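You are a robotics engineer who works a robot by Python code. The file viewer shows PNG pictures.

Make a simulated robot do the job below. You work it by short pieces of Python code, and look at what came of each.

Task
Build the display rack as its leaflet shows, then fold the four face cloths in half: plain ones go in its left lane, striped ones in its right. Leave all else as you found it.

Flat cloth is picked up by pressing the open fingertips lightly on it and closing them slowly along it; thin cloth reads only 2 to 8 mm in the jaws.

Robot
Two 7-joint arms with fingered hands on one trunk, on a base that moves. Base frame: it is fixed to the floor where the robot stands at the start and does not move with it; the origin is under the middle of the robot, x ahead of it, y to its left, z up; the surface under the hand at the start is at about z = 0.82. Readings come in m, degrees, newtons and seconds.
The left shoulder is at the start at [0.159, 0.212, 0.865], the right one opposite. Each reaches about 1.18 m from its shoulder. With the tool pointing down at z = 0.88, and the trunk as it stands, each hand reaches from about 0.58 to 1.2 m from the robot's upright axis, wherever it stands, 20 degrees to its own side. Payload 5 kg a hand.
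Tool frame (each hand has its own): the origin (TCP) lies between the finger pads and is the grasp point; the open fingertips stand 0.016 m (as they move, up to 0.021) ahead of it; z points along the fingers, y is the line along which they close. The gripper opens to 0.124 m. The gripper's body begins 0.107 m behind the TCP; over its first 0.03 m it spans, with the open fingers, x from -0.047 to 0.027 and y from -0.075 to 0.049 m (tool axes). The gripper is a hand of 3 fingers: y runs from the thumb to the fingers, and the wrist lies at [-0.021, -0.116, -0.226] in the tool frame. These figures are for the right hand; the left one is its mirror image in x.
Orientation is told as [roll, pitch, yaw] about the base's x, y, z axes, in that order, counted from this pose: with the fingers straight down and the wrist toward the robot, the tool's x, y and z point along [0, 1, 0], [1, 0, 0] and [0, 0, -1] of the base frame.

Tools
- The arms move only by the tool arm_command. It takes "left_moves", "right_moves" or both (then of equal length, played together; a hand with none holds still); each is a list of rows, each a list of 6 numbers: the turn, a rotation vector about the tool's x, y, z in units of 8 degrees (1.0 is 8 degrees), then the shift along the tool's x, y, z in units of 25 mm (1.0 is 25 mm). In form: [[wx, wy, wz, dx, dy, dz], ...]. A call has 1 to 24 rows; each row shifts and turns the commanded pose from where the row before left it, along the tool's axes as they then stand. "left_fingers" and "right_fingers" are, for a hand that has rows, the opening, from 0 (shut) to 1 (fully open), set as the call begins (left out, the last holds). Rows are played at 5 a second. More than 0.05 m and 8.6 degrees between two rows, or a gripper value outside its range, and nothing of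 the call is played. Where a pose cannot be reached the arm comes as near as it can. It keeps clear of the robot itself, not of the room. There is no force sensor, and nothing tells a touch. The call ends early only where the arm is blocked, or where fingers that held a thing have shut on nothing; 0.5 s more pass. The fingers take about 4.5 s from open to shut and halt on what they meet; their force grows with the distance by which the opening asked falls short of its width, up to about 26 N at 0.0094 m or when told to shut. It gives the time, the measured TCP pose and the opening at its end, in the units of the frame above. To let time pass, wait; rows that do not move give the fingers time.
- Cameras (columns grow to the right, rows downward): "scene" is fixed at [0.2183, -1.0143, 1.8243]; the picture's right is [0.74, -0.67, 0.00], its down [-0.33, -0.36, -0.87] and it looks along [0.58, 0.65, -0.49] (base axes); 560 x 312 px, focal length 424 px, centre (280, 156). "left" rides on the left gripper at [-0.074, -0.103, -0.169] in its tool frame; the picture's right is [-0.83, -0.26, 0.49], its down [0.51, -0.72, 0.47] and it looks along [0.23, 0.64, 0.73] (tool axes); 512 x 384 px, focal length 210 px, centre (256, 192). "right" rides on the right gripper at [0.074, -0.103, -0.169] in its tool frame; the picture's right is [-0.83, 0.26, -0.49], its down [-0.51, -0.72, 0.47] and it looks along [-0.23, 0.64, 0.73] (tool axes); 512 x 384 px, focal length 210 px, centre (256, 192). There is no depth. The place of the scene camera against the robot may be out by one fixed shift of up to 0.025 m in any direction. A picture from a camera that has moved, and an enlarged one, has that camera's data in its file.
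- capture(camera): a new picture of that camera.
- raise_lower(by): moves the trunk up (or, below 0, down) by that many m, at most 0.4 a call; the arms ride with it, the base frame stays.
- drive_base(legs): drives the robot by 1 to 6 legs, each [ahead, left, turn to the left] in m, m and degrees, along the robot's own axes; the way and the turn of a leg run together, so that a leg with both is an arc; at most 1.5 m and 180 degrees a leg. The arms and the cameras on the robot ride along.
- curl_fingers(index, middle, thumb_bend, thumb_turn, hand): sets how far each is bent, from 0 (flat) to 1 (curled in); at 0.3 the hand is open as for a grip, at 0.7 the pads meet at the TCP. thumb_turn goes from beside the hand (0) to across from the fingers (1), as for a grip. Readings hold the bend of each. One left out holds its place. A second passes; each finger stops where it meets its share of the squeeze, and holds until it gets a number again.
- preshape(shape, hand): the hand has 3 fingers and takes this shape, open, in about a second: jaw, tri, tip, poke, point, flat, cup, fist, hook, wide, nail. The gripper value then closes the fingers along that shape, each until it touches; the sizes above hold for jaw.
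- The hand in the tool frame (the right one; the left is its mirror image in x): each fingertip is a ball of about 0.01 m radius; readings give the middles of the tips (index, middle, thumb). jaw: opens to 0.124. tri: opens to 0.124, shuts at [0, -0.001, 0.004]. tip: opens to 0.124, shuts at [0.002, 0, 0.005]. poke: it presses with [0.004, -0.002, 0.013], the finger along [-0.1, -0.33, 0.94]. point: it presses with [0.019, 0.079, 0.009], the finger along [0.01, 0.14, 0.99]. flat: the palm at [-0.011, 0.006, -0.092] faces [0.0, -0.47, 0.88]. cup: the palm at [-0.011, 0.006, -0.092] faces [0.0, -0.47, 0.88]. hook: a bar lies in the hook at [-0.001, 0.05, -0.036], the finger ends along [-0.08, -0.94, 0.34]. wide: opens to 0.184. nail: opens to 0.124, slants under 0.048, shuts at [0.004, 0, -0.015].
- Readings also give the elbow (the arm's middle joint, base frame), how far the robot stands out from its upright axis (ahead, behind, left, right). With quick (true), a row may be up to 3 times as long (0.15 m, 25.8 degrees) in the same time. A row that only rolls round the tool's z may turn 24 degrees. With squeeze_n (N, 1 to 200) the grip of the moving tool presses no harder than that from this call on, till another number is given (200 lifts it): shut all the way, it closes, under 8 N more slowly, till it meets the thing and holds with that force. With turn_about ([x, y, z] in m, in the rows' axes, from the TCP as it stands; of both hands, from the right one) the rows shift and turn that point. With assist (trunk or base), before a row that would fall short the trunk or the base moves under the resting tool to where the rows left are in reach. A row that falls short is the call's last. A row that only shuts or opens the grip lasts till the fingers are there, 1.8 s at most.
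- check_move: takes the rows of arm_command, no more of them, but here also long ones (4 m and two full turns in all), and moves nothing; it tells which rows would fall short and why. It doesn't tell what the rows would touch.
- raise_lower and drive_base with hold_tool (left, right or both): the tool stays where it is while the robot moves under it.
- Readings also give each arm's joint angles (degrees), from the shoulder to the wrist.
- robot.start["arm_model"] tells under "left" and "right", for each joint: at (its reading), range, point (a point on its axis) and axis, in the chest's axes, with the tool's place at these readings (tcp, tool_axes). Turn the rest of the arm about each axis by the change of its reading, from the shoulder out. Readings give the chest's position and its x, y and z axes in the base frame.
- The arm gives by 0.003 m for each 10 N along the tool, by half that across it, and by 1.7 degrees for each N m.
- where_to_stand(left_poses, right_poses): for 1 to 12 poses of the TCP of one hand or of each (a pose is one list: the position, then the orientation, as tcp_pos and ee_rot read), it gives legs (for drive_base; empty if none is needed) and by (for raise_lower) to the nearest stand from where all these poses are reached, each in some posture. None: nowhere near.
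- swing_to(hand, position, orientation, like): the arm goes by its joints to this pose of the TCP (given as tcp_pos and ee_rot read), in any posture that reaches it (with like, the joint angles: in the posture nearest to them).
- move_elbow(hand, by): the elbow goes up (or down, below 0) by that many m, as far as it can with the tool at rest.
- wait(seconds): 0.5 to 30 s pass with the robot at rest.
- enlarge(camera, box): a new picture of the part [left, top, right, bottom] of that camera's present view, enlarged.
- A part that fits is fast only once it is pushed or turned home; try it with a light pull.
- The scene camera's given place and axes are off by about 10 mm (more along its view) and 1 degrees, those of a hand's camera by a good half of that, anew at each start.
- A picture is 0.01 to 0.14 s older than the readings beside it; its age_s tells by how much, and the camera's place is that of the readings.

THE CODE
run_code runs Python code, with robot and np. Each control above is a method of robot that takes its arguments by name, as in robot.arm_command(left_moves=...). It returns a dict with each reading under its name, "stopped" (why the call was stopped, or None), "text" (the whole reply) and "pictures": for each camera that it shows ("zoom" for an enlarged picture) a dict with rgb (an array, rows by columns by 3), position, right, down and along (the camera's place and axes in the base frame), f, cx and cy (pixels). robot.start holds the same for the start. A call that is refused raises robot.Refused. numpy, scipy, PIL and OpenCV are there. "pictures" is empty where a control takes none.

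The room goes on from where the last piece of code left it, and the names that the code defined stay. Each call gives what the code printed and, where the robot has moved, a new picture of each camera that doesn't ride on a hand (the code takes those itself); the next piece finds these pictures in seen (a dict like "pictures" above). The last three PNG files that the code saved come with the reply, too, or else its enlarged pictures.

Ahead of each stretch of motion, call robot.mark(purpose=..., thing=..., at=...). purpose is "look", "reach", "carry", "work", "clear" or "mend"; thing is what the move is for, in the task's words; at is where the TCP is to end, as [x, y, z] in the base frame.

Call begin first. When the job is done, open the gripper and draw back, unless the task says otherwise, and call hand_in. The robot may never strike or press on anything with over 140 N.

Request:
begin()

```text
The code runs in /workdir/runs/start0.
time_s: 0.0
left_tcp_pos: [0.6915, 0.1467, 1.0612]
left_ee_rot: [0.0, 0.5, -0.1]
left_finger_gap: 0.1237
left_shape: jaw
left_bend: [0.3, 0.3, 0.3, 0.97]
left_fingertips: [[-0.009, 0.0708, 0.0043], [0.0161, 0.071, 0.0053], [0.0002, -0.0721, 0.002]]
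left_joint angles: [163.5, 44.4, -66.1, 108.4, 88.7, -108.3, 62.3]
left_elbow: [0.478, 0.523, 1.042]
right_tcp_pos: [0.6059, -0.4199, 1.0901]
right_ee_rot: [0.4, 0.1, 0.0]
right_finger_gap: 0.1237
right_shape: jaw
right_bend: [0.3, 0.3, 0.3, 0.97]
right_fingertips: [[0.0088, 0.07, 0.0042], [-0.0152, 0.0715, 0.0049], [-0.0009, -0.0716, 0.0025]]
right_joint angles: [159.1, 69.6, -51.6, 107.1, -87.3, 114.9, -143.3]
right_elbow: [0.33, -0.6501, 0.9591]
trunk travel left (down, up): [-0.067, 0.496]
robot x, y, heading: [0.0004, 0.0027, -0.2]
stands out: [0.79, 0.3, 0.61, 0.74]
chest position: [0.1453, -0.0001, 0.8791]
chest axes: [[0.6855, 0.0, -0.728], [0.0, 1.0, 0.0], [0.728, 0.0, 0.6855]]
at 0 s; pictures: scene
```

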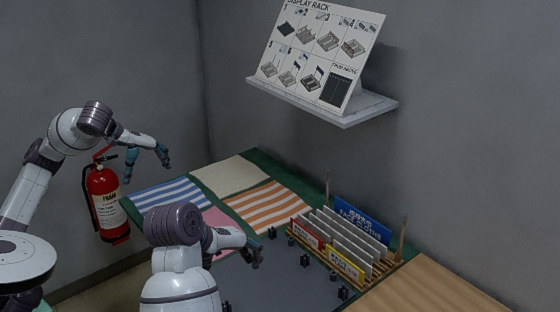

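```python
from PIL import Image
import json
def save(p,name,s=1):
    im=Image.fromarray(p['rgb'])
    if s!=1: im=im.resize((int(im.width*s),int(im.height*s)),Image.LANCZOS)
    im.save(name)
print(robot.start.keys())
print(robot.start['arm_model'])
r=robot.enlarge(camera='scene',box=[250,0,400,120]); print(r['text']); z=r['pictures']['zoom']; print(z['rgb'].shape); save(z,'leaf.png')
L=robot.capture(camera='left')['pictures']['left']; R=robot.capture(camera='right')['pictures']['right']
save(L,'l.png',2); save(R,'r.png',2)
```

```text
dict_keys(['stopped', 'text', 'time_s', 'left_tcp_pos', 'left_ee_rot', 'left_finger_gap', 'left_shape', 'left_bend', 'left_fingertips', 'left_joint angles', 'left_elbow', 'right_tcp_pos', 'right_ee_rot', 'right_finger_gap', 'right_shape', 'right_bend', 'right_fingertips', 'right_joint angles', 'right_elbow', 'trunk travel left (down, up)', 'robot x, y, heading', 'stands out', 'chest position', 'chest axes', 'pictures', 'arm_model'])
{'left': {'at': [163.5, 44.42, -66.07, 108.43, 88.75, -108.31, 62.3], 'range': [[-66.0, 170.0], [-23.0, 147.0], [-147.0, 147.0], [2.0, 144.0], [-164.0, 164.0], [-115.0, 115.0], [-172.0, 172.0]], 'point': [[0.02, 0.1279, 0.0], [0.02, 0.2117, 0.0], [0.0491, 0.3122, 0.0983], [0.1096, 0.5231, 0.3538], [0.0773, 0.4208, 0.4525], [-0.001, 0.1683, 0.595], [0.0536, 0.1682, 0.5885]], 'axis': [[0.0, -1.0, 0.0], [-0.9588, 0.0, 0.284], [-0.2029, -0.6999, -0.6848], [0.957, -0.2898, 0.0126], [0.2608, 0.8406, -0.4747], [-0.106, -0.4638, -0.8796], [-0.9929, 0.0014, 0.1189]], 'slides': [False, False, False, False, False, False, False], 'tcp': [0.2418, 0.1467, 0.5224], 'tool_axes': [[0.0015, 1.0, 0.001], [0.6925, -0.0018, 0.7214], [0.7214, -0.0004, -0.6925]]}, 'right': {'at': [159.11, 69.57, -51.64, 107.08, -87.32, 114.93, -143.3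], 'range': [[-66.0, 170.0], [-23.0, 147.0], [-147.0, 147.0], [2.0, 144.0], [-164.0, 164.0], [-115.0, 115.0], [-172.0, 172.0]], 'point': [[0.02, -0.128, 0.0], [0.02, -0.2117, 0.0], [0.0379, -0.3462, 0.0468], [0.0681, -0.6502, 0.1886], [0.021, -0.6036, 0.3185], [-0.0812, -0.4424, 0.5503], [-0.0266, -0.4422, 0.5442]], 'axis': [[0.0, -1.0, 0.0], [0.9342, 0.0, -0.3566], [0.1245, -0.9371, 0.3261], [-0.94, -0.2167, -0.2637], [-0.3403, 0.5368, 0.772], [-0.0696, 0.8044, -0.59], [0.9938, 0.0046, -0.111]], 'slides': [False, False, False, False, False, False, False], 'tcp': [0.1621, -0.4198, 0.4797], 'tool_axes': [[-0.0041, 1.0, 0.0048], [0.6868, -0.0007, 0.7269], [0.7268, 0.0063, -0.6868]]}}
2.60 times; it has an f, cx and cy of its own
(312, 560, 3)
at 0 s; pictures: leaf.png, l.png, r.png
```

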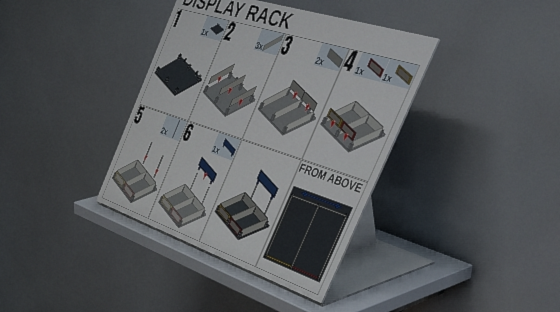

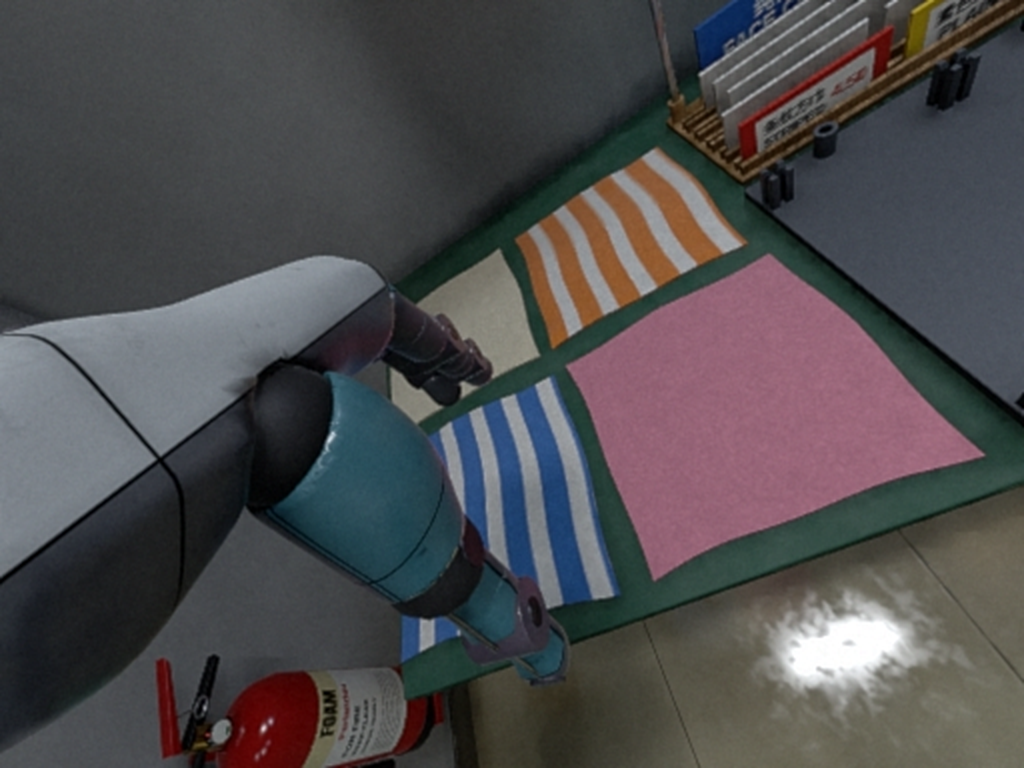

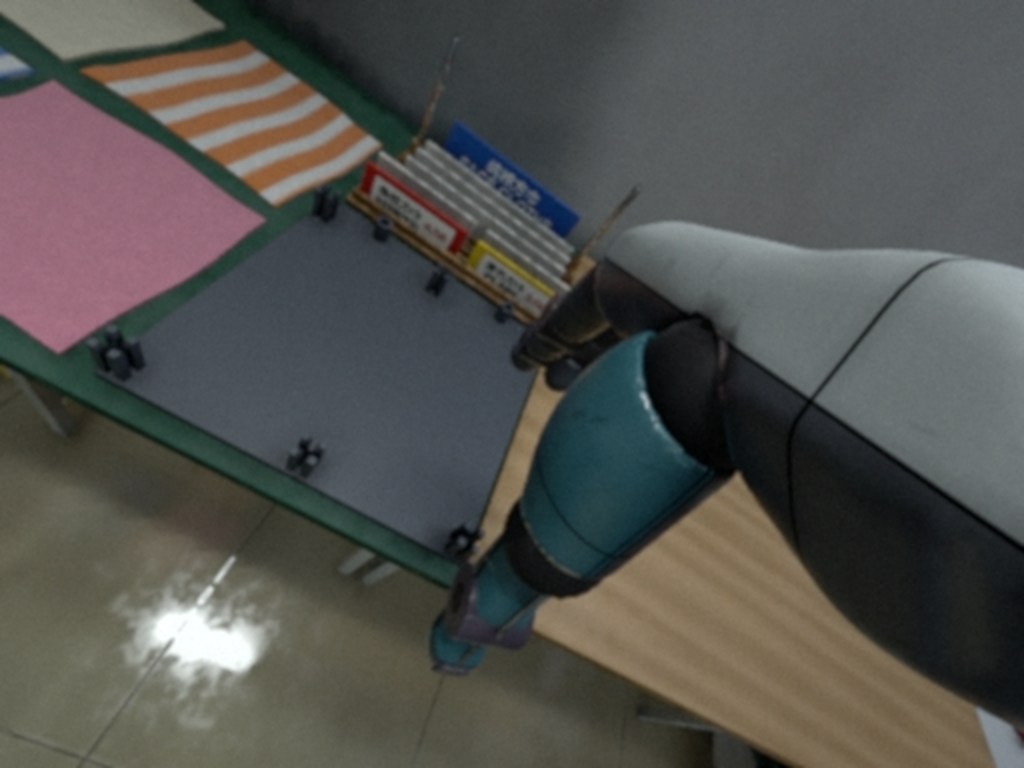

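```python
def zoom(cam,box,name=None,s=2):
    z=robot.enlarge(camera=cam,box=box)['pictures']['zoom']
    if name: save(z,name,s)
    return z
z1=zoom('scene',[268,0,338,52],'a.png',2.2)
z2=zoom('scene',[308,8,378,60],'b.png',2.2)
z3=zoom('scene',[250,38,320,92],'c.png',2.2)
print({k:v for k,v in z1.items() if k!='rgb'})
```

```text
{'position': array([ 0.2183, -1.0143,  1.8243]), 'right': array([ 0.7431, -0.6692,  0.    ]), 'down': array([-0.3262, -0.3622, -0.8731]), 'along': array([ 0.5843,  0.6488, -0.4875]), 'f': 2542.0, 'cx': 142.0, 'cy': 936.0, 'age_s': 0.118}
at 0 s; pictures: a.png, b.png, c.png
```

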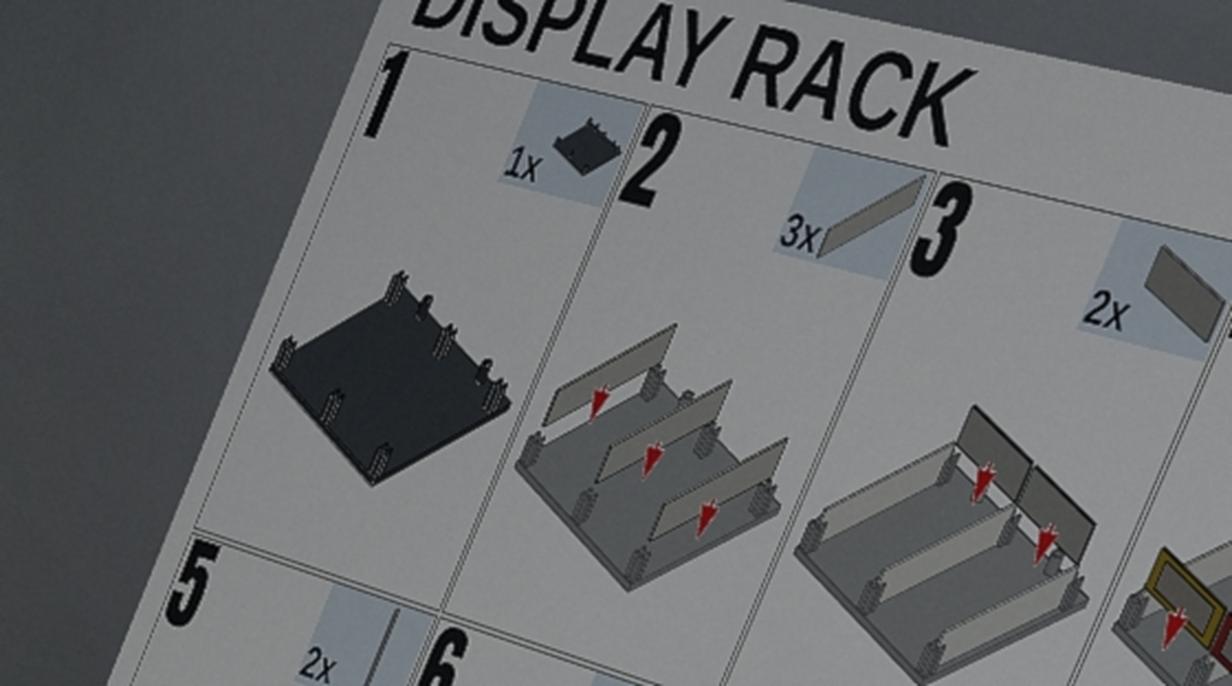

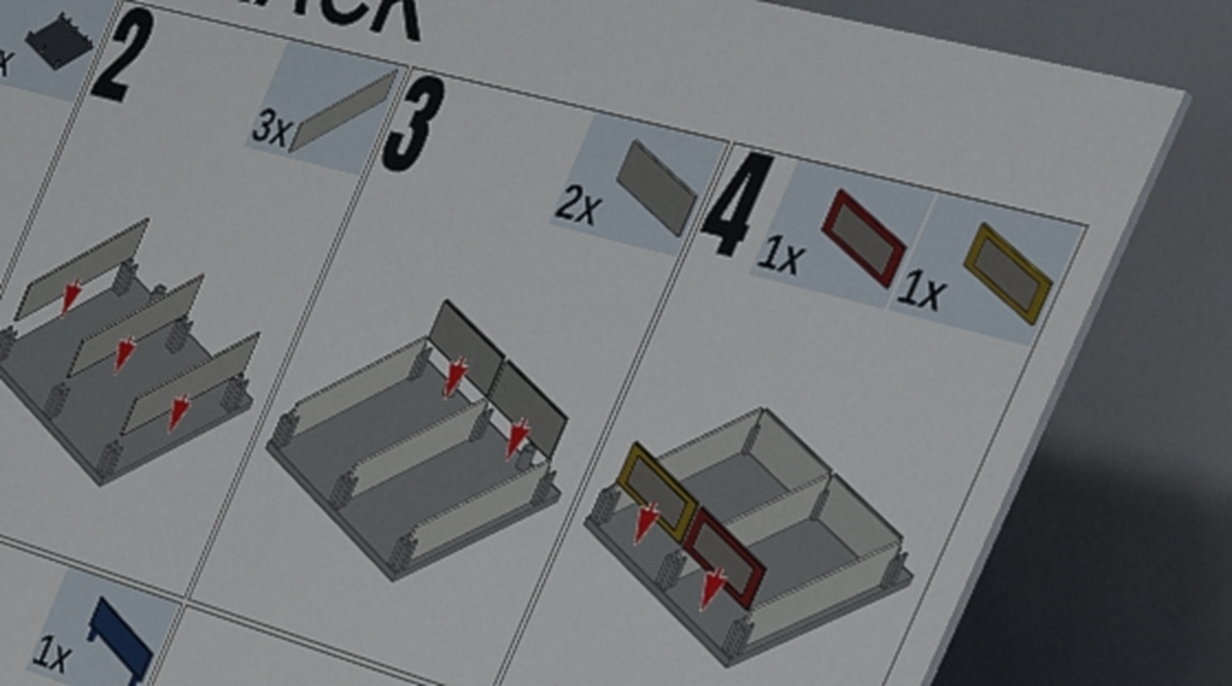

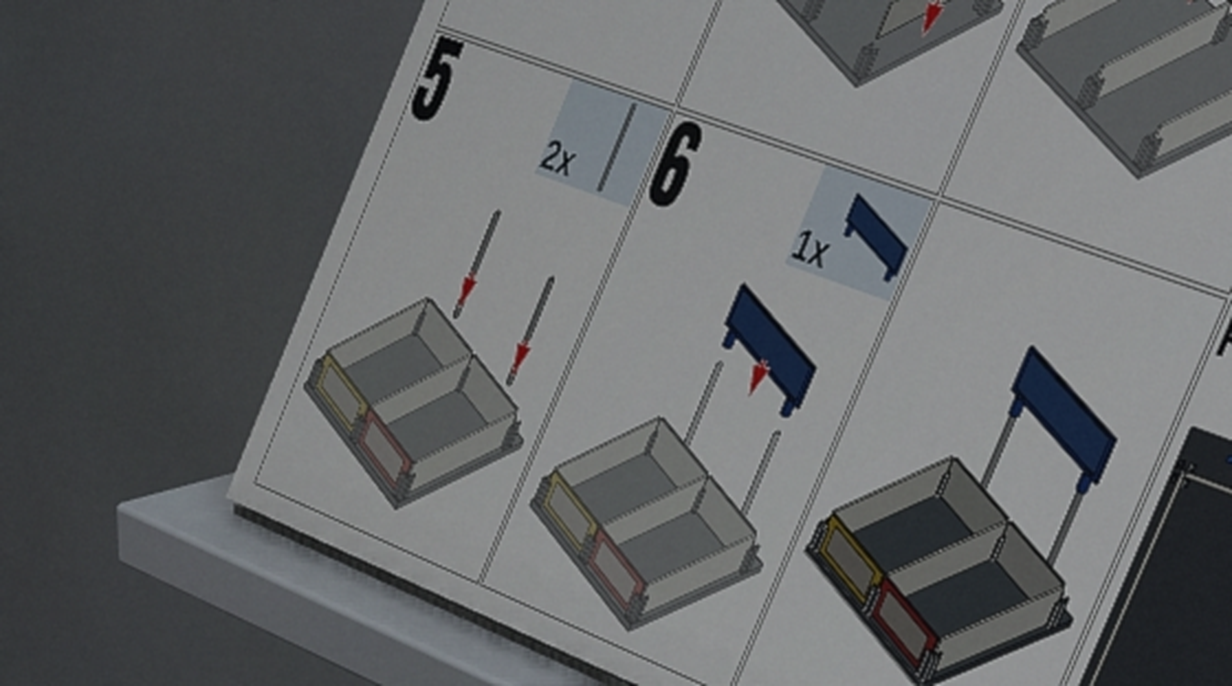

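```python
z1=zoom('scene',[290,58,380,112],'a.png',2.2)
z2=zoom('scene',[270,165,430,300],'b.png',2.5)
z3=zoom('scene',[200,215,370,312],'c.png',2.5)
```

```text
at 0 s; pictures: a.png, b.png, c.png
```

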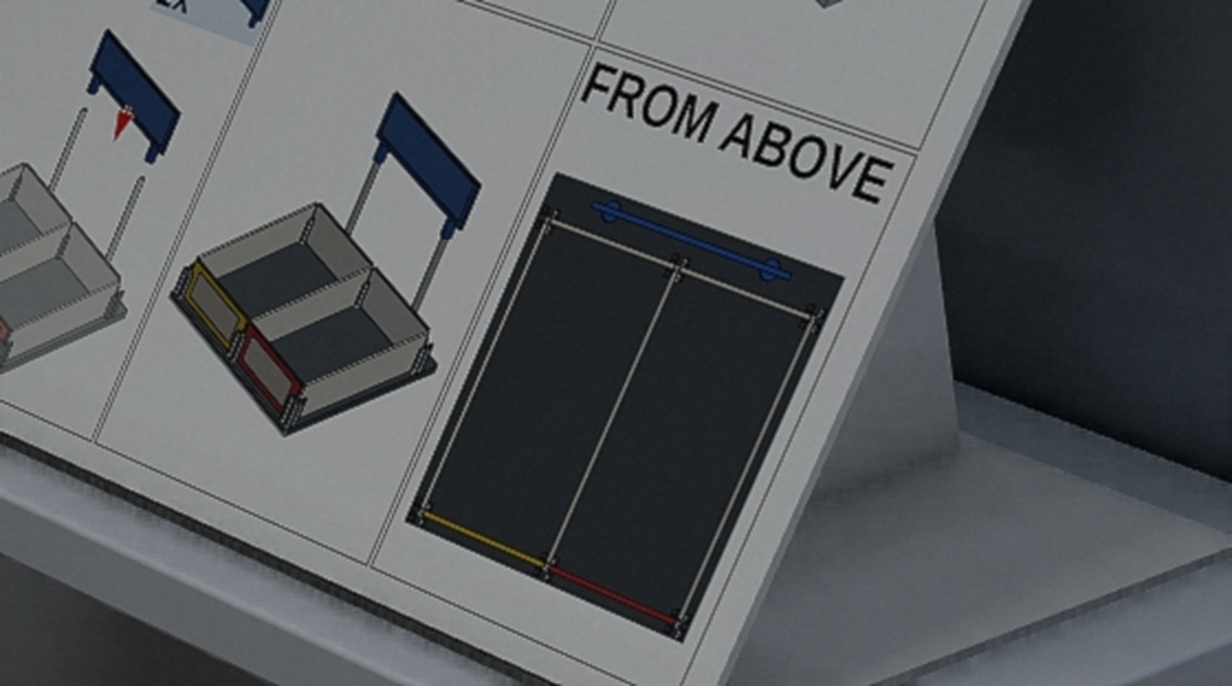

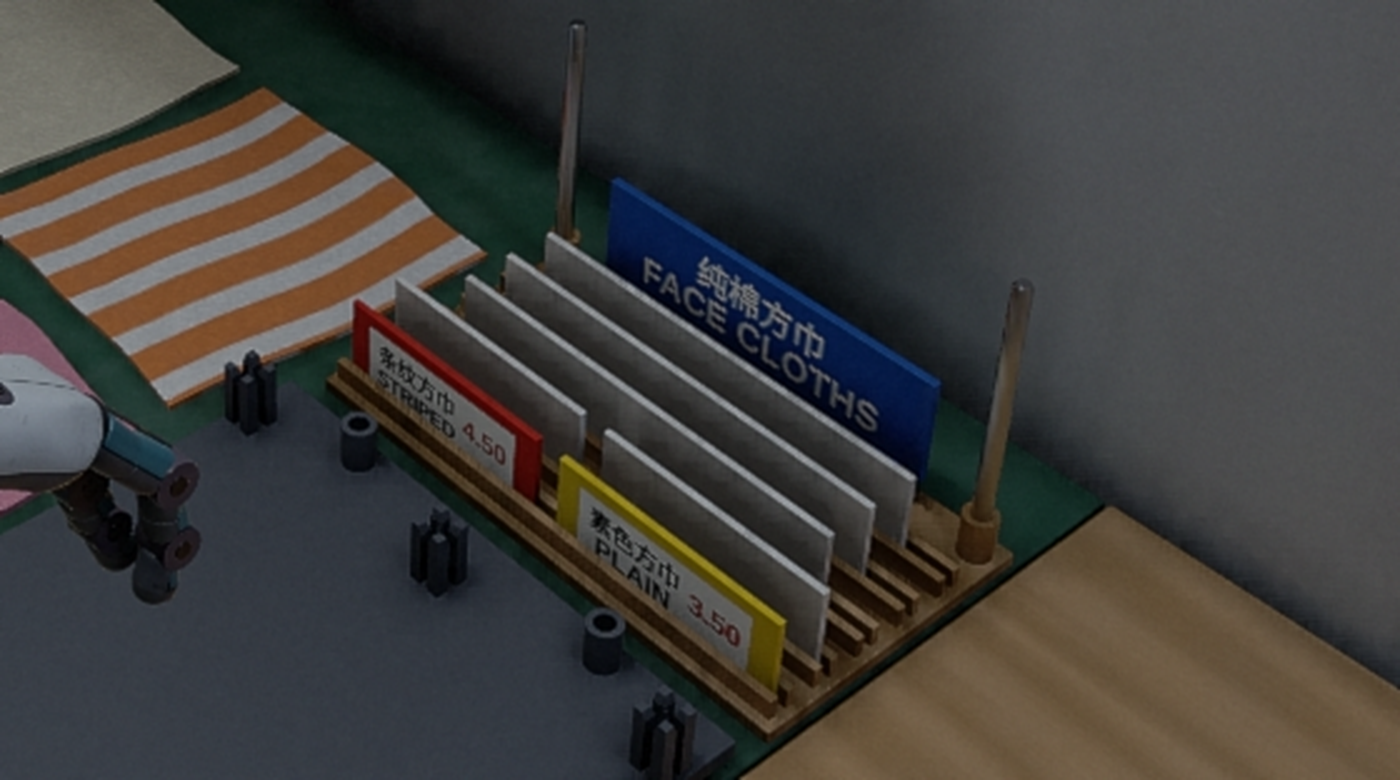

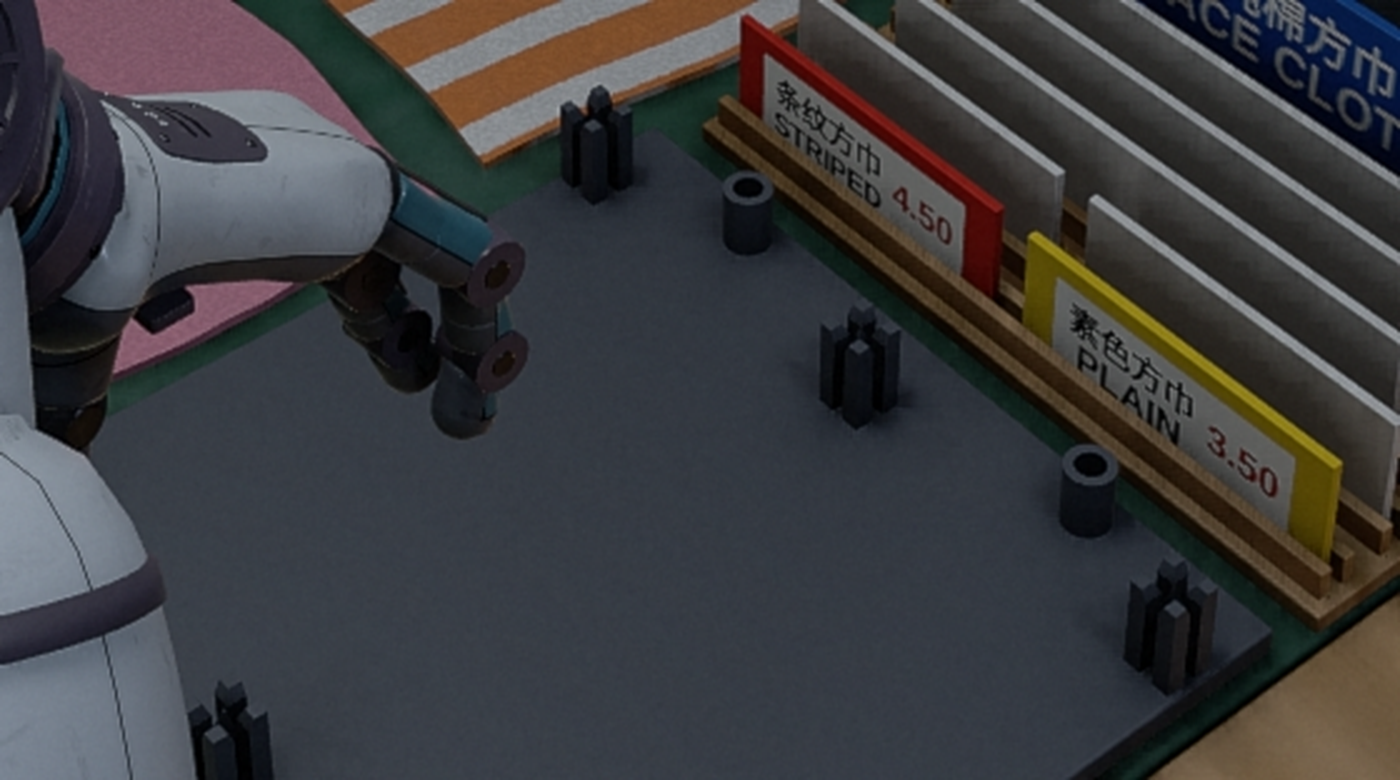

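```python
def ray(p,u,v):
    d=np.array(p['along'])+np.array(p['right'])*(u-p['cx'])/p['f']+np.array(p['down'])*(v-p['cy'])/p['f']
    return np.array(p['position'],float),d/np.linalg.norm(d)
def onz(p,u,v,z):
    o,d=ray(p,u,v); return o+d*(z-o[2])/d[2]
def proj(p,X):
    X=np.asarray(X,float)-np.array(p['position']); a=X@np.array(p['along'])
    return np.stack([p['cx']+p['f']*(X@np.array(p['right']))/a,p['cy']+p['f']*(X@np.array(p['down']))/a],-1)
def tri(obs):
    A=np.zeros((3,3));b=np.zeros(3);rs=[ray(*o) for o in obs]
    for o,d in rs:
        M=np.eye(3)-np.outer(d,d);A+=M;b+=M@o
    X=np.linalg.solve(A,b)
    return X,[float(np.linalg.norm(np.cross(X-o,d))) for o,d in rs]
np.set_printoptions(precision=4,suppress=True)
zr1=zoom('right',[140,10,330,180],'a.png',2)
zr2=zoom('right',[30,140,270,300],'b.png',2)
zl1=zoom('left',[320,0,512,130],'c.png',2)
for z in (zr1,zr2,zl1): print({k:v for k,v in z.items() if k!='rgb'},z['rgb'].shape)
```

```text
{'position': array([ 0.5024, -0.3465,  1.2595]), 'right': array([ 0.2624, -0.8339,  0.4856]), 'down': array([-0.7231, -0.5032, -0.4732]), 'along': array([ 0.6389, -0.227 , -0.735 ]), 'f': 474.6, 'cx': 303.4, 'cy': 411.1, 'age_s': 0.106} (384, 512, 3)
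{'position': array([ 0.5024, -0.3465,  1.2595]), 'right': array([ 0.2624, -0.8339,  0.4856]), 'down': array([-0.7231, -0.5032, -0.4732]), 'along': array([ 0.6389, -0.227 , -0.735 ]), 'f': 448.3, 'cx': 482.1, 'cy': 132.3, 'age_s': 0.106} (384, 512, 3)
{'position': array([0.5897, 0.0736, 1.2305]), 'right': array([-0.2684, -0.8294, -0.49  ]), 'down': array([-0.7255,  0.5087, -0.4637]), 'along': array([ 0.6338,  0.231 , -0.7382]), 'f': 560.3, 'cx': -170.7, 'cy': 512.0, 'age_s': 0.113} (384, 512, 3)
at 0 s; pictures: a.png, b.png, c.png
```

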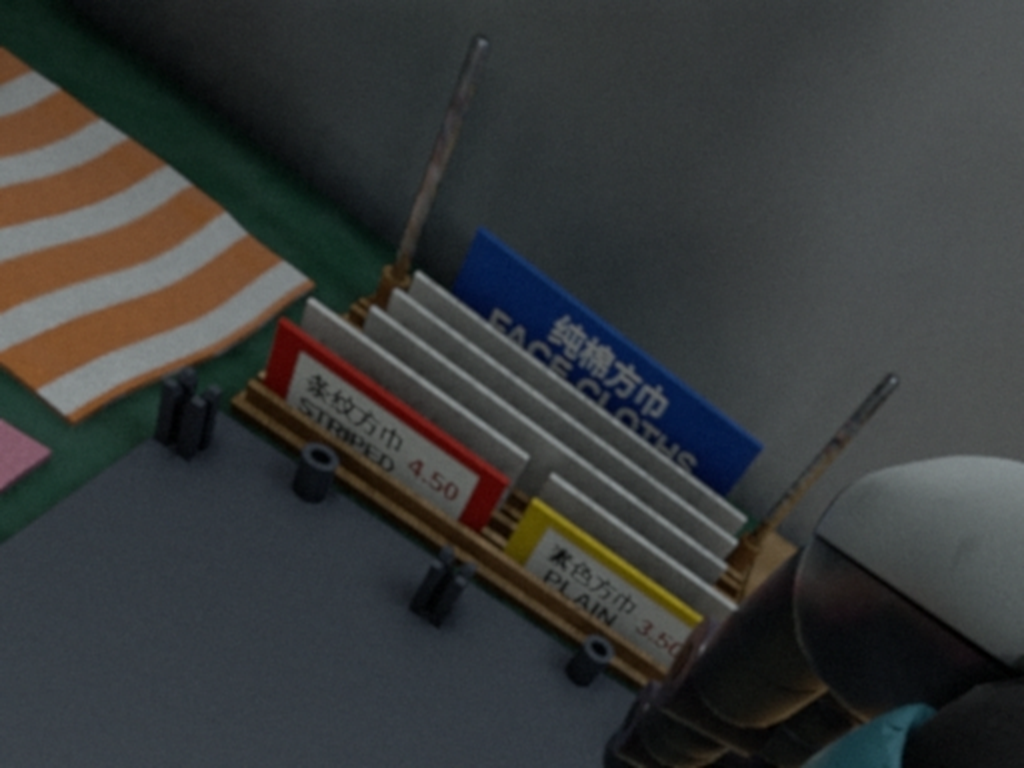

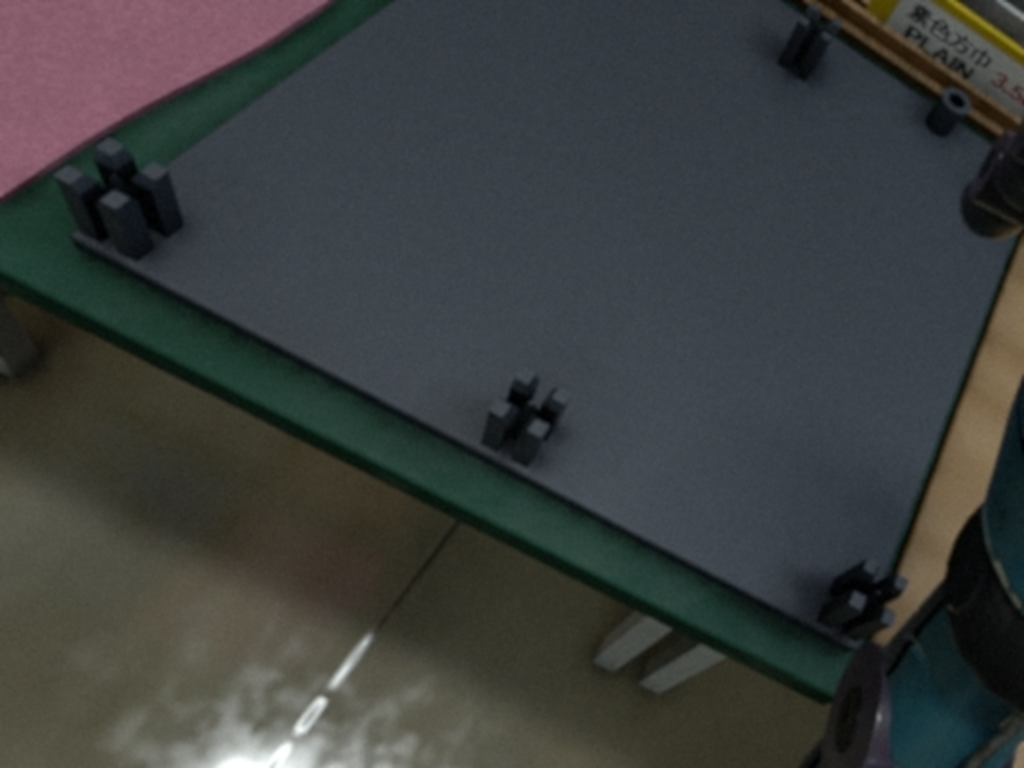

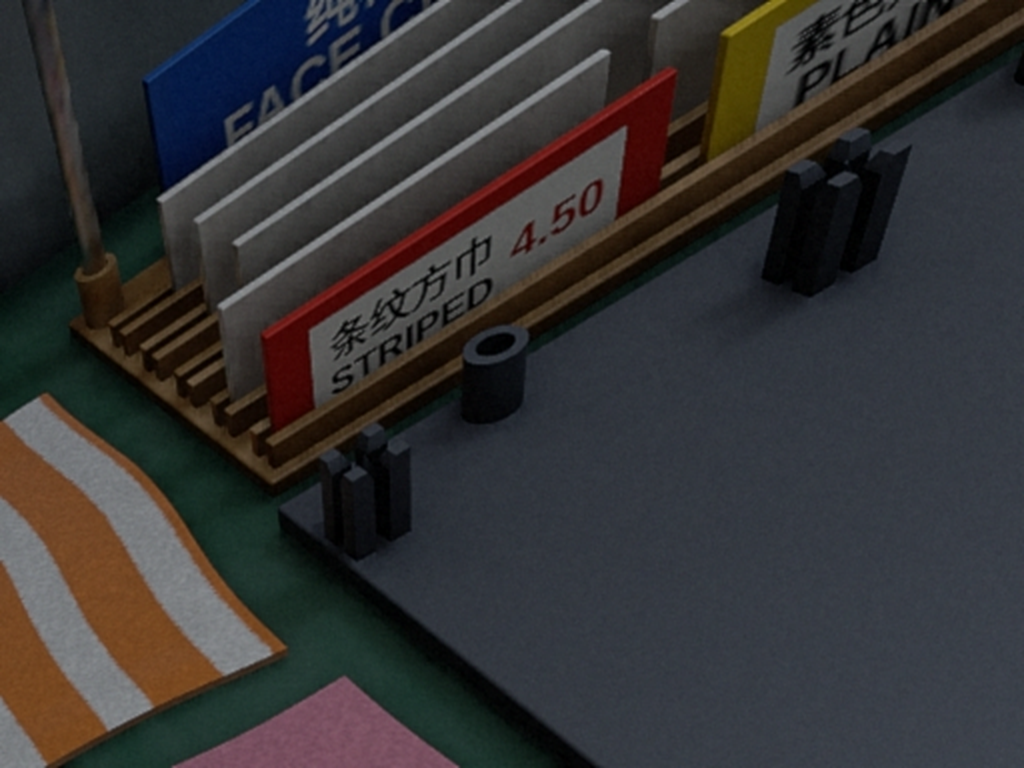

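```python
def O(p,u,v,s): return (p,u/s,v/s)
pts={
'redTL':[O(z2,356,301,2.5),O(zr1,281,320,2),O(zl1,264,335,2)],
'redTR':[O(z2,541,438,2.5),O(zr1,507,480,2),O(zl1,676,72,2)],
'yelTL':[O(z2,561,459,2.5),O(zr1,534,499,2),O(zl1,723,37,2)],
'yelTR':[O(z2,783,621,2.5),O(zr1,701,622,2)],
'sockL':[O(z2,358,424,2.5),O(zr1,319,457,2),O(zl1,496,343,2)],
'sockR':[O(z2,604,623,2.5),O(zr1,597,649,2)],
'rodL':[O(z2,577,25,2.5),O(zr1,480,42,2)],
'rodR':[O(z2,1022,287,2.5),O(zr1,891,381,2)],
'orFR':[O(z2,486,255,2.5),O(zr1,313,285,2),O(zl1,46,395,2)],
'orNR':[O(z2,170,404,2.5),O(zr1,73,420,2),O(zl1,286,650,2)],
'signTL':[O(z2,614,180,2.5),O(zr1,481,230,2),O(zl1,145,78,2)],
'signTR':[O(z2,938,384,2.5),O(zr1,761,449,2)],
'bL_TL':[O(z2,399,281,2.5),O(zr1,309,299,2),O(zl1,220,305,2)],
'bL_TR':[O(z2,584,414,2.5),O(zr1,528,458,2),O(zl1,607,53,2)],
'bR_TL':[O(z2,606,432,2.5),O(zr1,552,475,2),O(zl1,653,17,2)],
'bR_TR':[O(z2,828,592,2.5),O(zr1,736,609,2)],
'w1TL':[O(z2,468,278,2.5),O(zr1,372,307,2),O(zl1,236,244,2)],
'w2TL':[O(z2,509,256,2.5),O(zr1,394,290,2),O(zl1,198,220,2)],
'w3TL':[O(z2,549,235,2.5),O(zr1,417,273,2),O(zl1,160,200,2)],
'w1TR':[O(z2,831,535,2.5),O(zr1,726,568,2)],
'w2TR':[O(z2,873,508,2.5),O(zr1,736,543,2)],
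'w3TR':[O(z2,914,481,2.5),O(zr1,746,519,2)],
}
for k,o in pts.items():
    X,e=tri(o); s=f"{k:8s} {X} {np.array(e)*1000}"
    if len(o)==3: s+=f"  hands only {tri(o[1:])[0]} {tri(o[1:])[1][0]*1000:.1f}"
    print(s)
```

```text
redTL    [ 1.0232 -0.1656  0.9081] [19.1595 10.5231  8.9115]  hands only [ 1.0149 -0.1677  0.9025] 1.2
redTR    [ 1.0166 -0.3218  0.9072] [17.8841  8.6553  9.5453]  hands only [ 1.0071 -0.3221  0.9032] 0.0
yelTL    [ 1.0159 -0.3401  0.9066] [15.5211  8.1936  7.4315]  hands only [ 1.0101 -0.3417  0.9014] 0.5
yelTR    [ 1.0456 -0.4784  0.8776] [7.1047 7.1047]
sockL    [ 0.9698 -0.224   0.8823] [17.606  10.5484  7.1728]  hands only [ 0.964  -0.226   0.8759] 1.7
sockR    [ 0.9687 -0.4188  0.8773] [11.6559 11.6559]
rodL     [ 1.2338 -0.1574  1.0196] [12.9692 12.9692]
rodR     [ 1.1996 -0.5007  1.0256] [11.5824 11.5824]
orFR     [ 1.1745 -0.1295  0.844 ] [22.4804 11.5565 11.6289]  hands only [ 1.1601 -0.1318  0.8403] 0.7
orNR     [ 0.9232 -0.1073  0.8489] [19.3407 11.3122  8.212 ]  hands only [ 0.9187 -0.1096  0.8397] 1.2
signTL   [ 1.1956 -0.2178  0.9406] [20.7753 11.0112 10.6309]  hands only [ 1.1821 -0.2194  0.936 ] 1.1
signTR   [ 1.202  -0.4592  0.932 ] [12.9421 12.9421]
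bL_TL    [ 1.0573 -0.1673  0.9077] [18.4969 10.1967  8.8748]  hands only [ 1.0471 -0.1689  0.9037] 1.2
bL_TR    [ 1.0509 -0.3243  0.9063] [17.7952  9.0551  8.987 ]  hands only [ 1.0424 -0.3252  0.9016] 0.4
bR_TL    [ 1.0503 -0.3422  0.9065] [16.3788  9.1353  7.4651]  hands only [ 1.0432 -0.3434  0.9017] 1.1
bR_TR    [ 1.061  -0.4933  0.8952] [9.8962 9.8962]
w1TL     [ 1.09   -0.1943  0.9074] [19.3487  9.8759  9.9506]  hands only [ 1.0794 -0.1959  0.903 ] 0.5
w2TL     [ 1.1236 -0.1961  0.9073] [20.2924 10.7425 10.4204]  hands only [ 1.1102 -0.1973  0.9037] 0.9
w3TL     [ 1.1587 -0.1976  0.9067] [20.4084 10.3511 10.9304]  hands only [ 1.1447 -0.199   0.9032] 0.5
w1TR     [ 1.088  -0.474   0.9022] [11.8222 11.8222]
w2TR     [ 1.1237 -0.4756  0.901 ] [11.5453 11.5453]
w3TR     [ 1.1594 -0.4773  0.9005] [11.2164 11.2164]
at 0 s; pictures: none, as the robot has not moved
```

```python
za=zoom('scene',[315,68,361,108],'a.png',2.5)
zb=zoom('scene',[280,245,360,305],'b.png',2.5)
zc=zoom('right',[35,155,85,200],'c.png',2)
print(za['f'],zb['f'],zc['f'])
```

```text
3304.7 2203.1 1793.0
at 0 s; pictures: a.png, b.png, c.png
```

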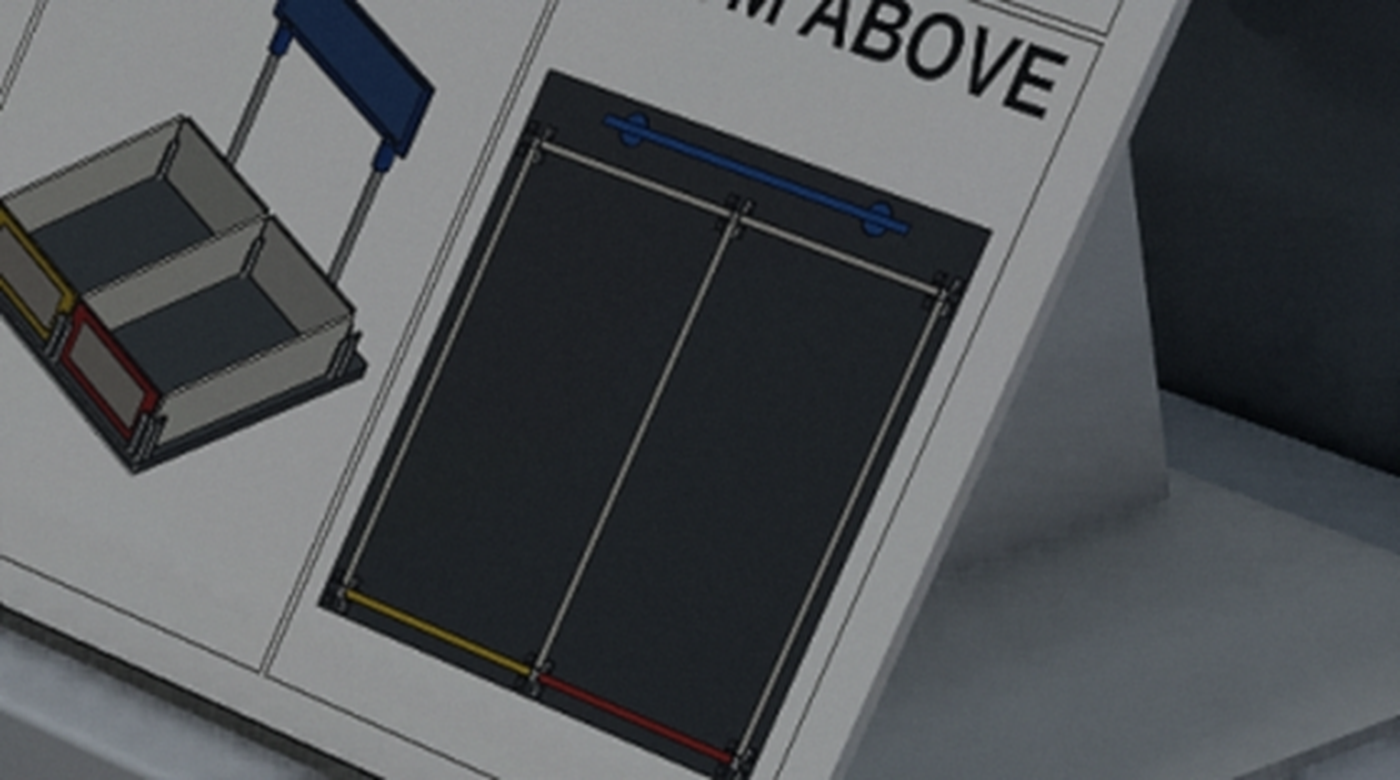

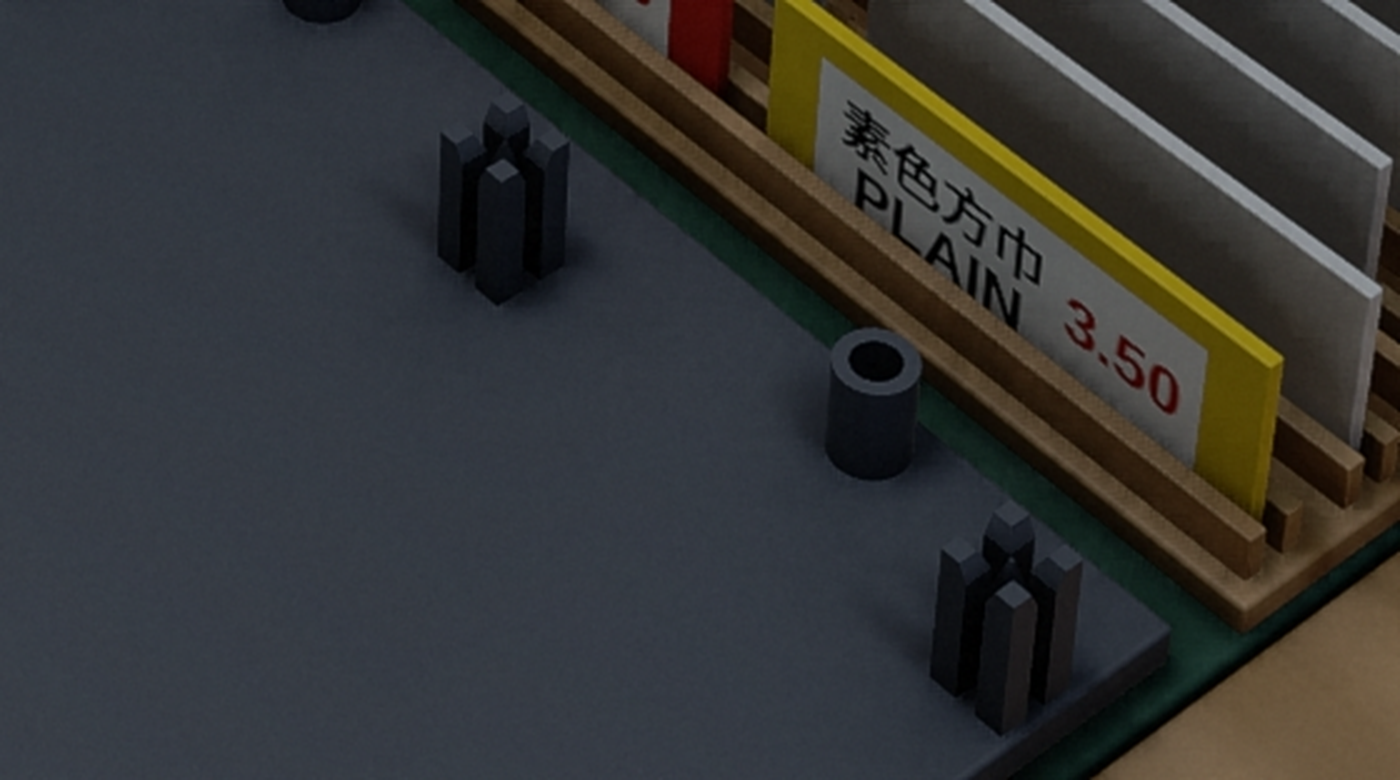

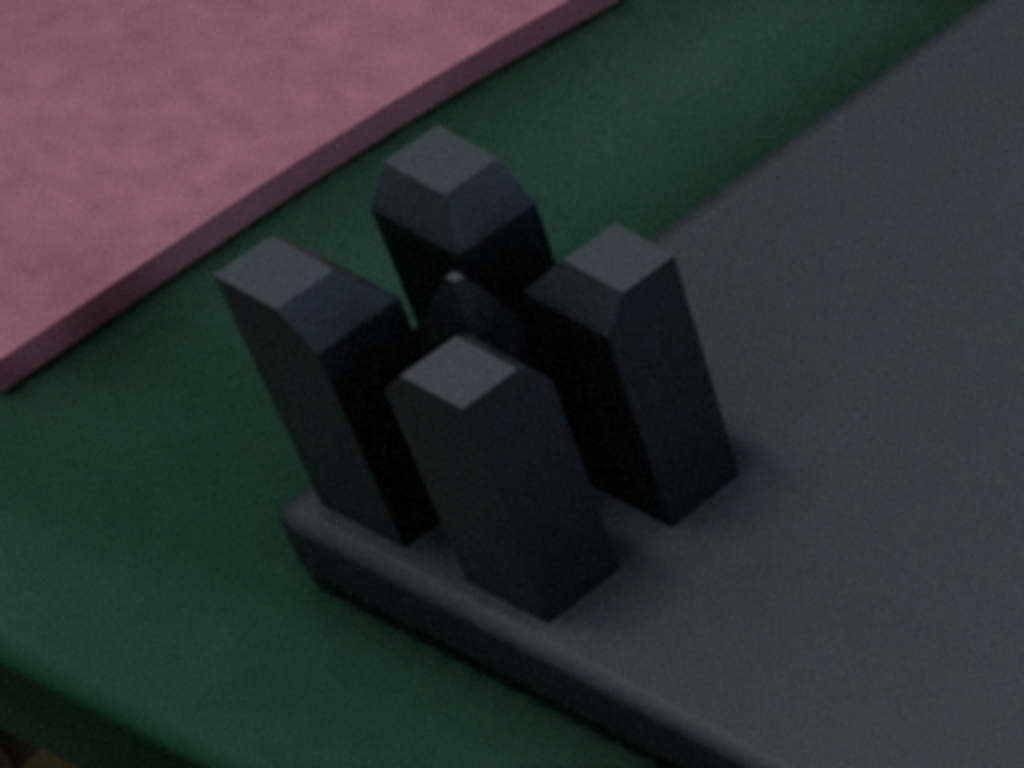

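```python
import time, cv2, pickle
from PIL import ImageDraw
def cap(cam): return robot.capture(camera=cam)['pictures'][cam]
def zoom_at(cam,X,k=6,full=None):
    p=full if full is not None else cap(cam)
    H,W=p['rgb'].shape[:2]
    u,v=proj(p,X) if len(X)==3 else X
    w,h=W/k,H/k
    l=min(max(u-w/2,0),W-w); t=min(max(v-h/2,0),H-h)
    return robot.enlarge(camera=cam,box=[int(round(l)),int(round(t)),int(round(l+w)),int(round(t+h))])['pictures']['zoom']
def bright(rgb,g=0.6):
    return (255*(rgb/255.0)**g).astype(np.uint8)
def crop(p,X,half=64,s=4,g=0.6):
    u,v=proj(p,X) if len(X)==3 else X
    l,t=int(round(u-half)),int(round(v-half))
    im=Image.fromarray(bright(p['rgb'],g)).crop((l,t,l+2*half,t+2*half)).resize((int(2*half*s),int(2*half*s)),Image.BICUBIC)
    q=dict(p); q['rgb']=np.array(im); q['f']=p['f']*s; q['cx']=(p['cx']-l)*s; q['cy']=(p['cy']-t)*s
    return q
def sheet(qs,name,cols=3):
    h,w=qs[0]['rgb'].shape[:2]; rows=(len(qs)+cols-1)//cols
    S=np.zeros((rows*h,cols*w,3),np.uint8); out=[]
    for i,q in enumerate(qs):
        r,c=divmod(i,cols); S[r*h:r*h+h,c*w:c*w+w]=q['rgb']
        q2=dict(q); q2['cx']=q['cx']+c*w; q2['cy']=q['cy']+r*h; out.append(q2)
    Image.fromarray(S).save(name); return out
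S0=cap('scene'); L0=cap('left'); R0=cap('right')
rp={'FL':(58,177),'FM':(153,227),'FR':(231,270),'BL':(162,101),'BM':(218,140),'SL':(191,114),'SR':(252,156)}
for k,(u,v) in rp.items(): print(k,onz(R0,u,v,0.865))
ZR={k:zoom_at('right',uv,6,R0) for k,uv in rp.items()}
qs=[crop(ZR[k],onz(R0,*rp[k],0.865),half=100,s=2.5) for k in ['FL','FM','FR','BL','BM','SL']]
shR=sheet(qs,'a.png')
```

```text
FL [ 0.6533 -0.144   0.865 ]
FM [ 0.6486 -0.3098  0.865 ]
FR [ 0.6406 -0.4746  0.865 ]
BL [ 0.943  -0.1543  0.865 ]
BM [ 0.9331 -0.3195  0.865 ]
SL [ 0.9617 -0.2254  0.865 ]
SR [ 0.9532 -0.4208  0.865 ]
at 0 s; pictures: a.png
```

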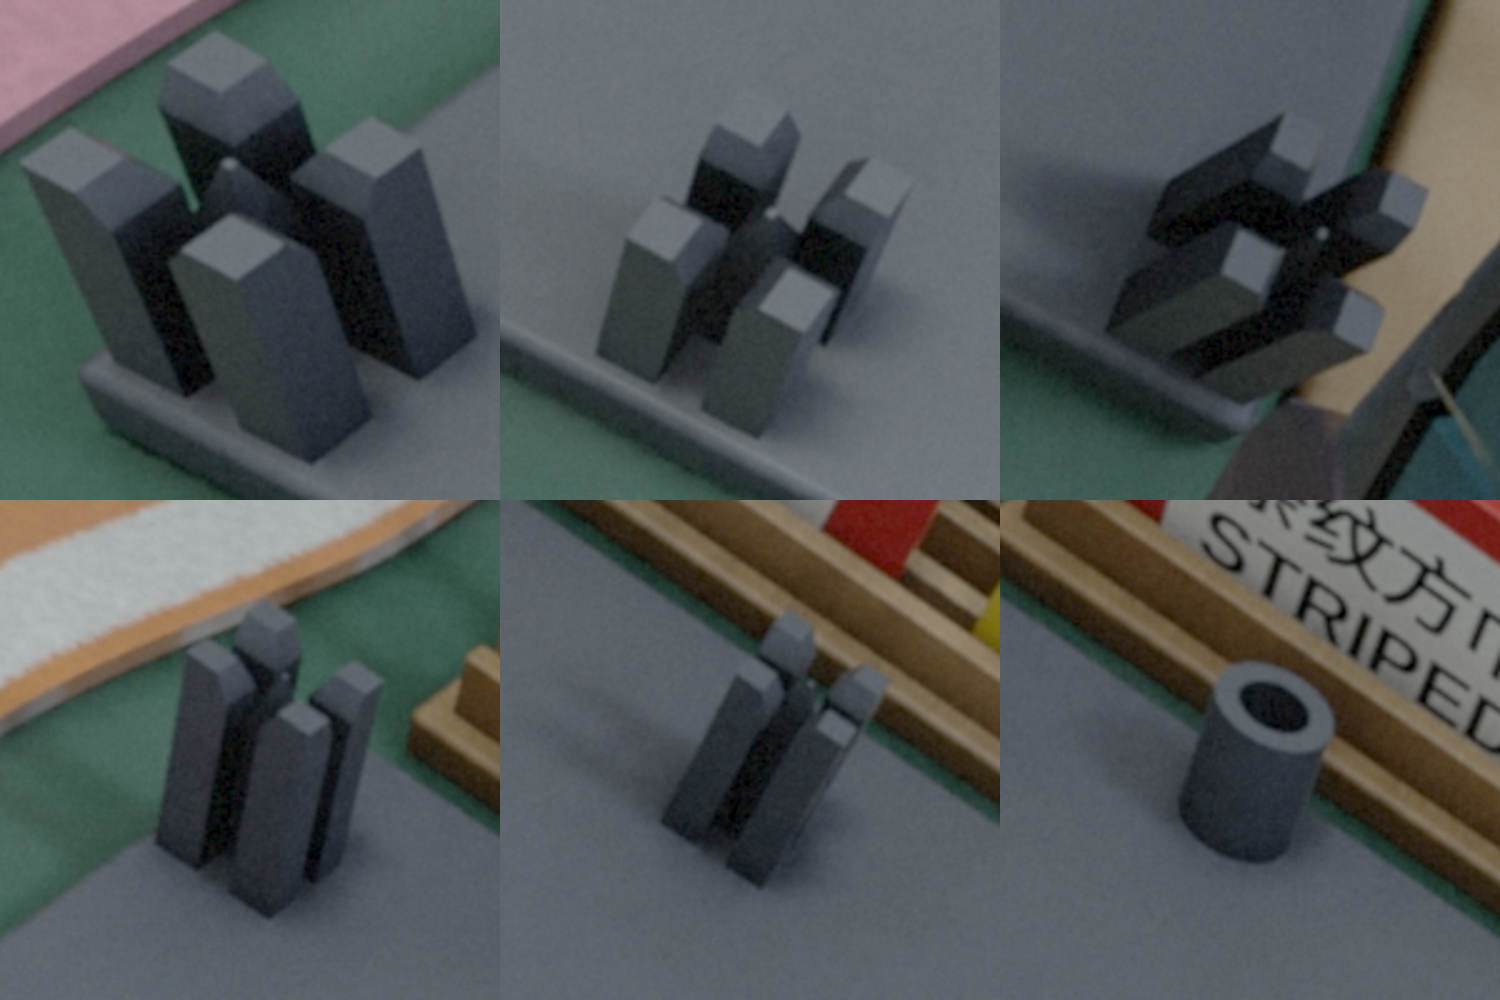

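```python
P0={'FL':[0.66,-0.145,0.875],'FM':[0.65,-0.31,0.875],'FR':[0.64,-0.475,0.875],'BL':[0.94,-0.156,0.87],'BM':[0.935,-0.321,0.87],'BR':[0.928,-0.486,0.87],'SL':[0.964,-0.226,0.87],'SR':[0.955,-0.42,0.87]}
for k,X in P0.items(): print(k,proj(L0,X),proj(S0,X))
def zc_(cam,X,full,half=100,s=2.5,k=6):
    z=zoom_at(cam,X,k,full)
    if len(X)==2:
        o,d=ray(full,*X); X=o+d
    return crop(z,X,half,s)
qs=[zc_('left',P0[k],L0) for k in ['BL','BM','SL']]+[zc_('left',X,L0) for k,X in [('a',[1.0149,-0.1677,0.9025]),('b',[1.01,-0.33,0.903]),('c',[1.15,-0.2,0.91])]]
shL=sheet(qs,'a.png')
sp=[(200+597/2.5*170/560,215+125/2.5*170/560)]
qs=[zc_('scene',proj(S0,onz(z3,u/2.5,v/2.5,0.87)),S0,half=62.5,s=4) for u,v in [(597,135),(860,355),(1172,610),(230,720),(747,200),(1090,480)]]
shS=sheet(qs,'b.png')
```

```text
FL [531.7486 194.1632] [196.4029 277.9755]
FM [727.8192 118.6366] [225.5826 312.5104]
FR [1027.9087    3.0418] [260.9832 354.408 ]
BL [387.8509  93.6018] [268.8251 240.1969]
BM [475.3978  40.443 ] [301.7991 266.6417]
BR [584.9519 -25.082 ] [340.2423 298.2007]
SL [413.1213  67.7255] [287.9795 247.3257]
SR [523.2566   0.8882] [329.5164 280.8796]
at 0 s; pictures: a.png, b.png
```

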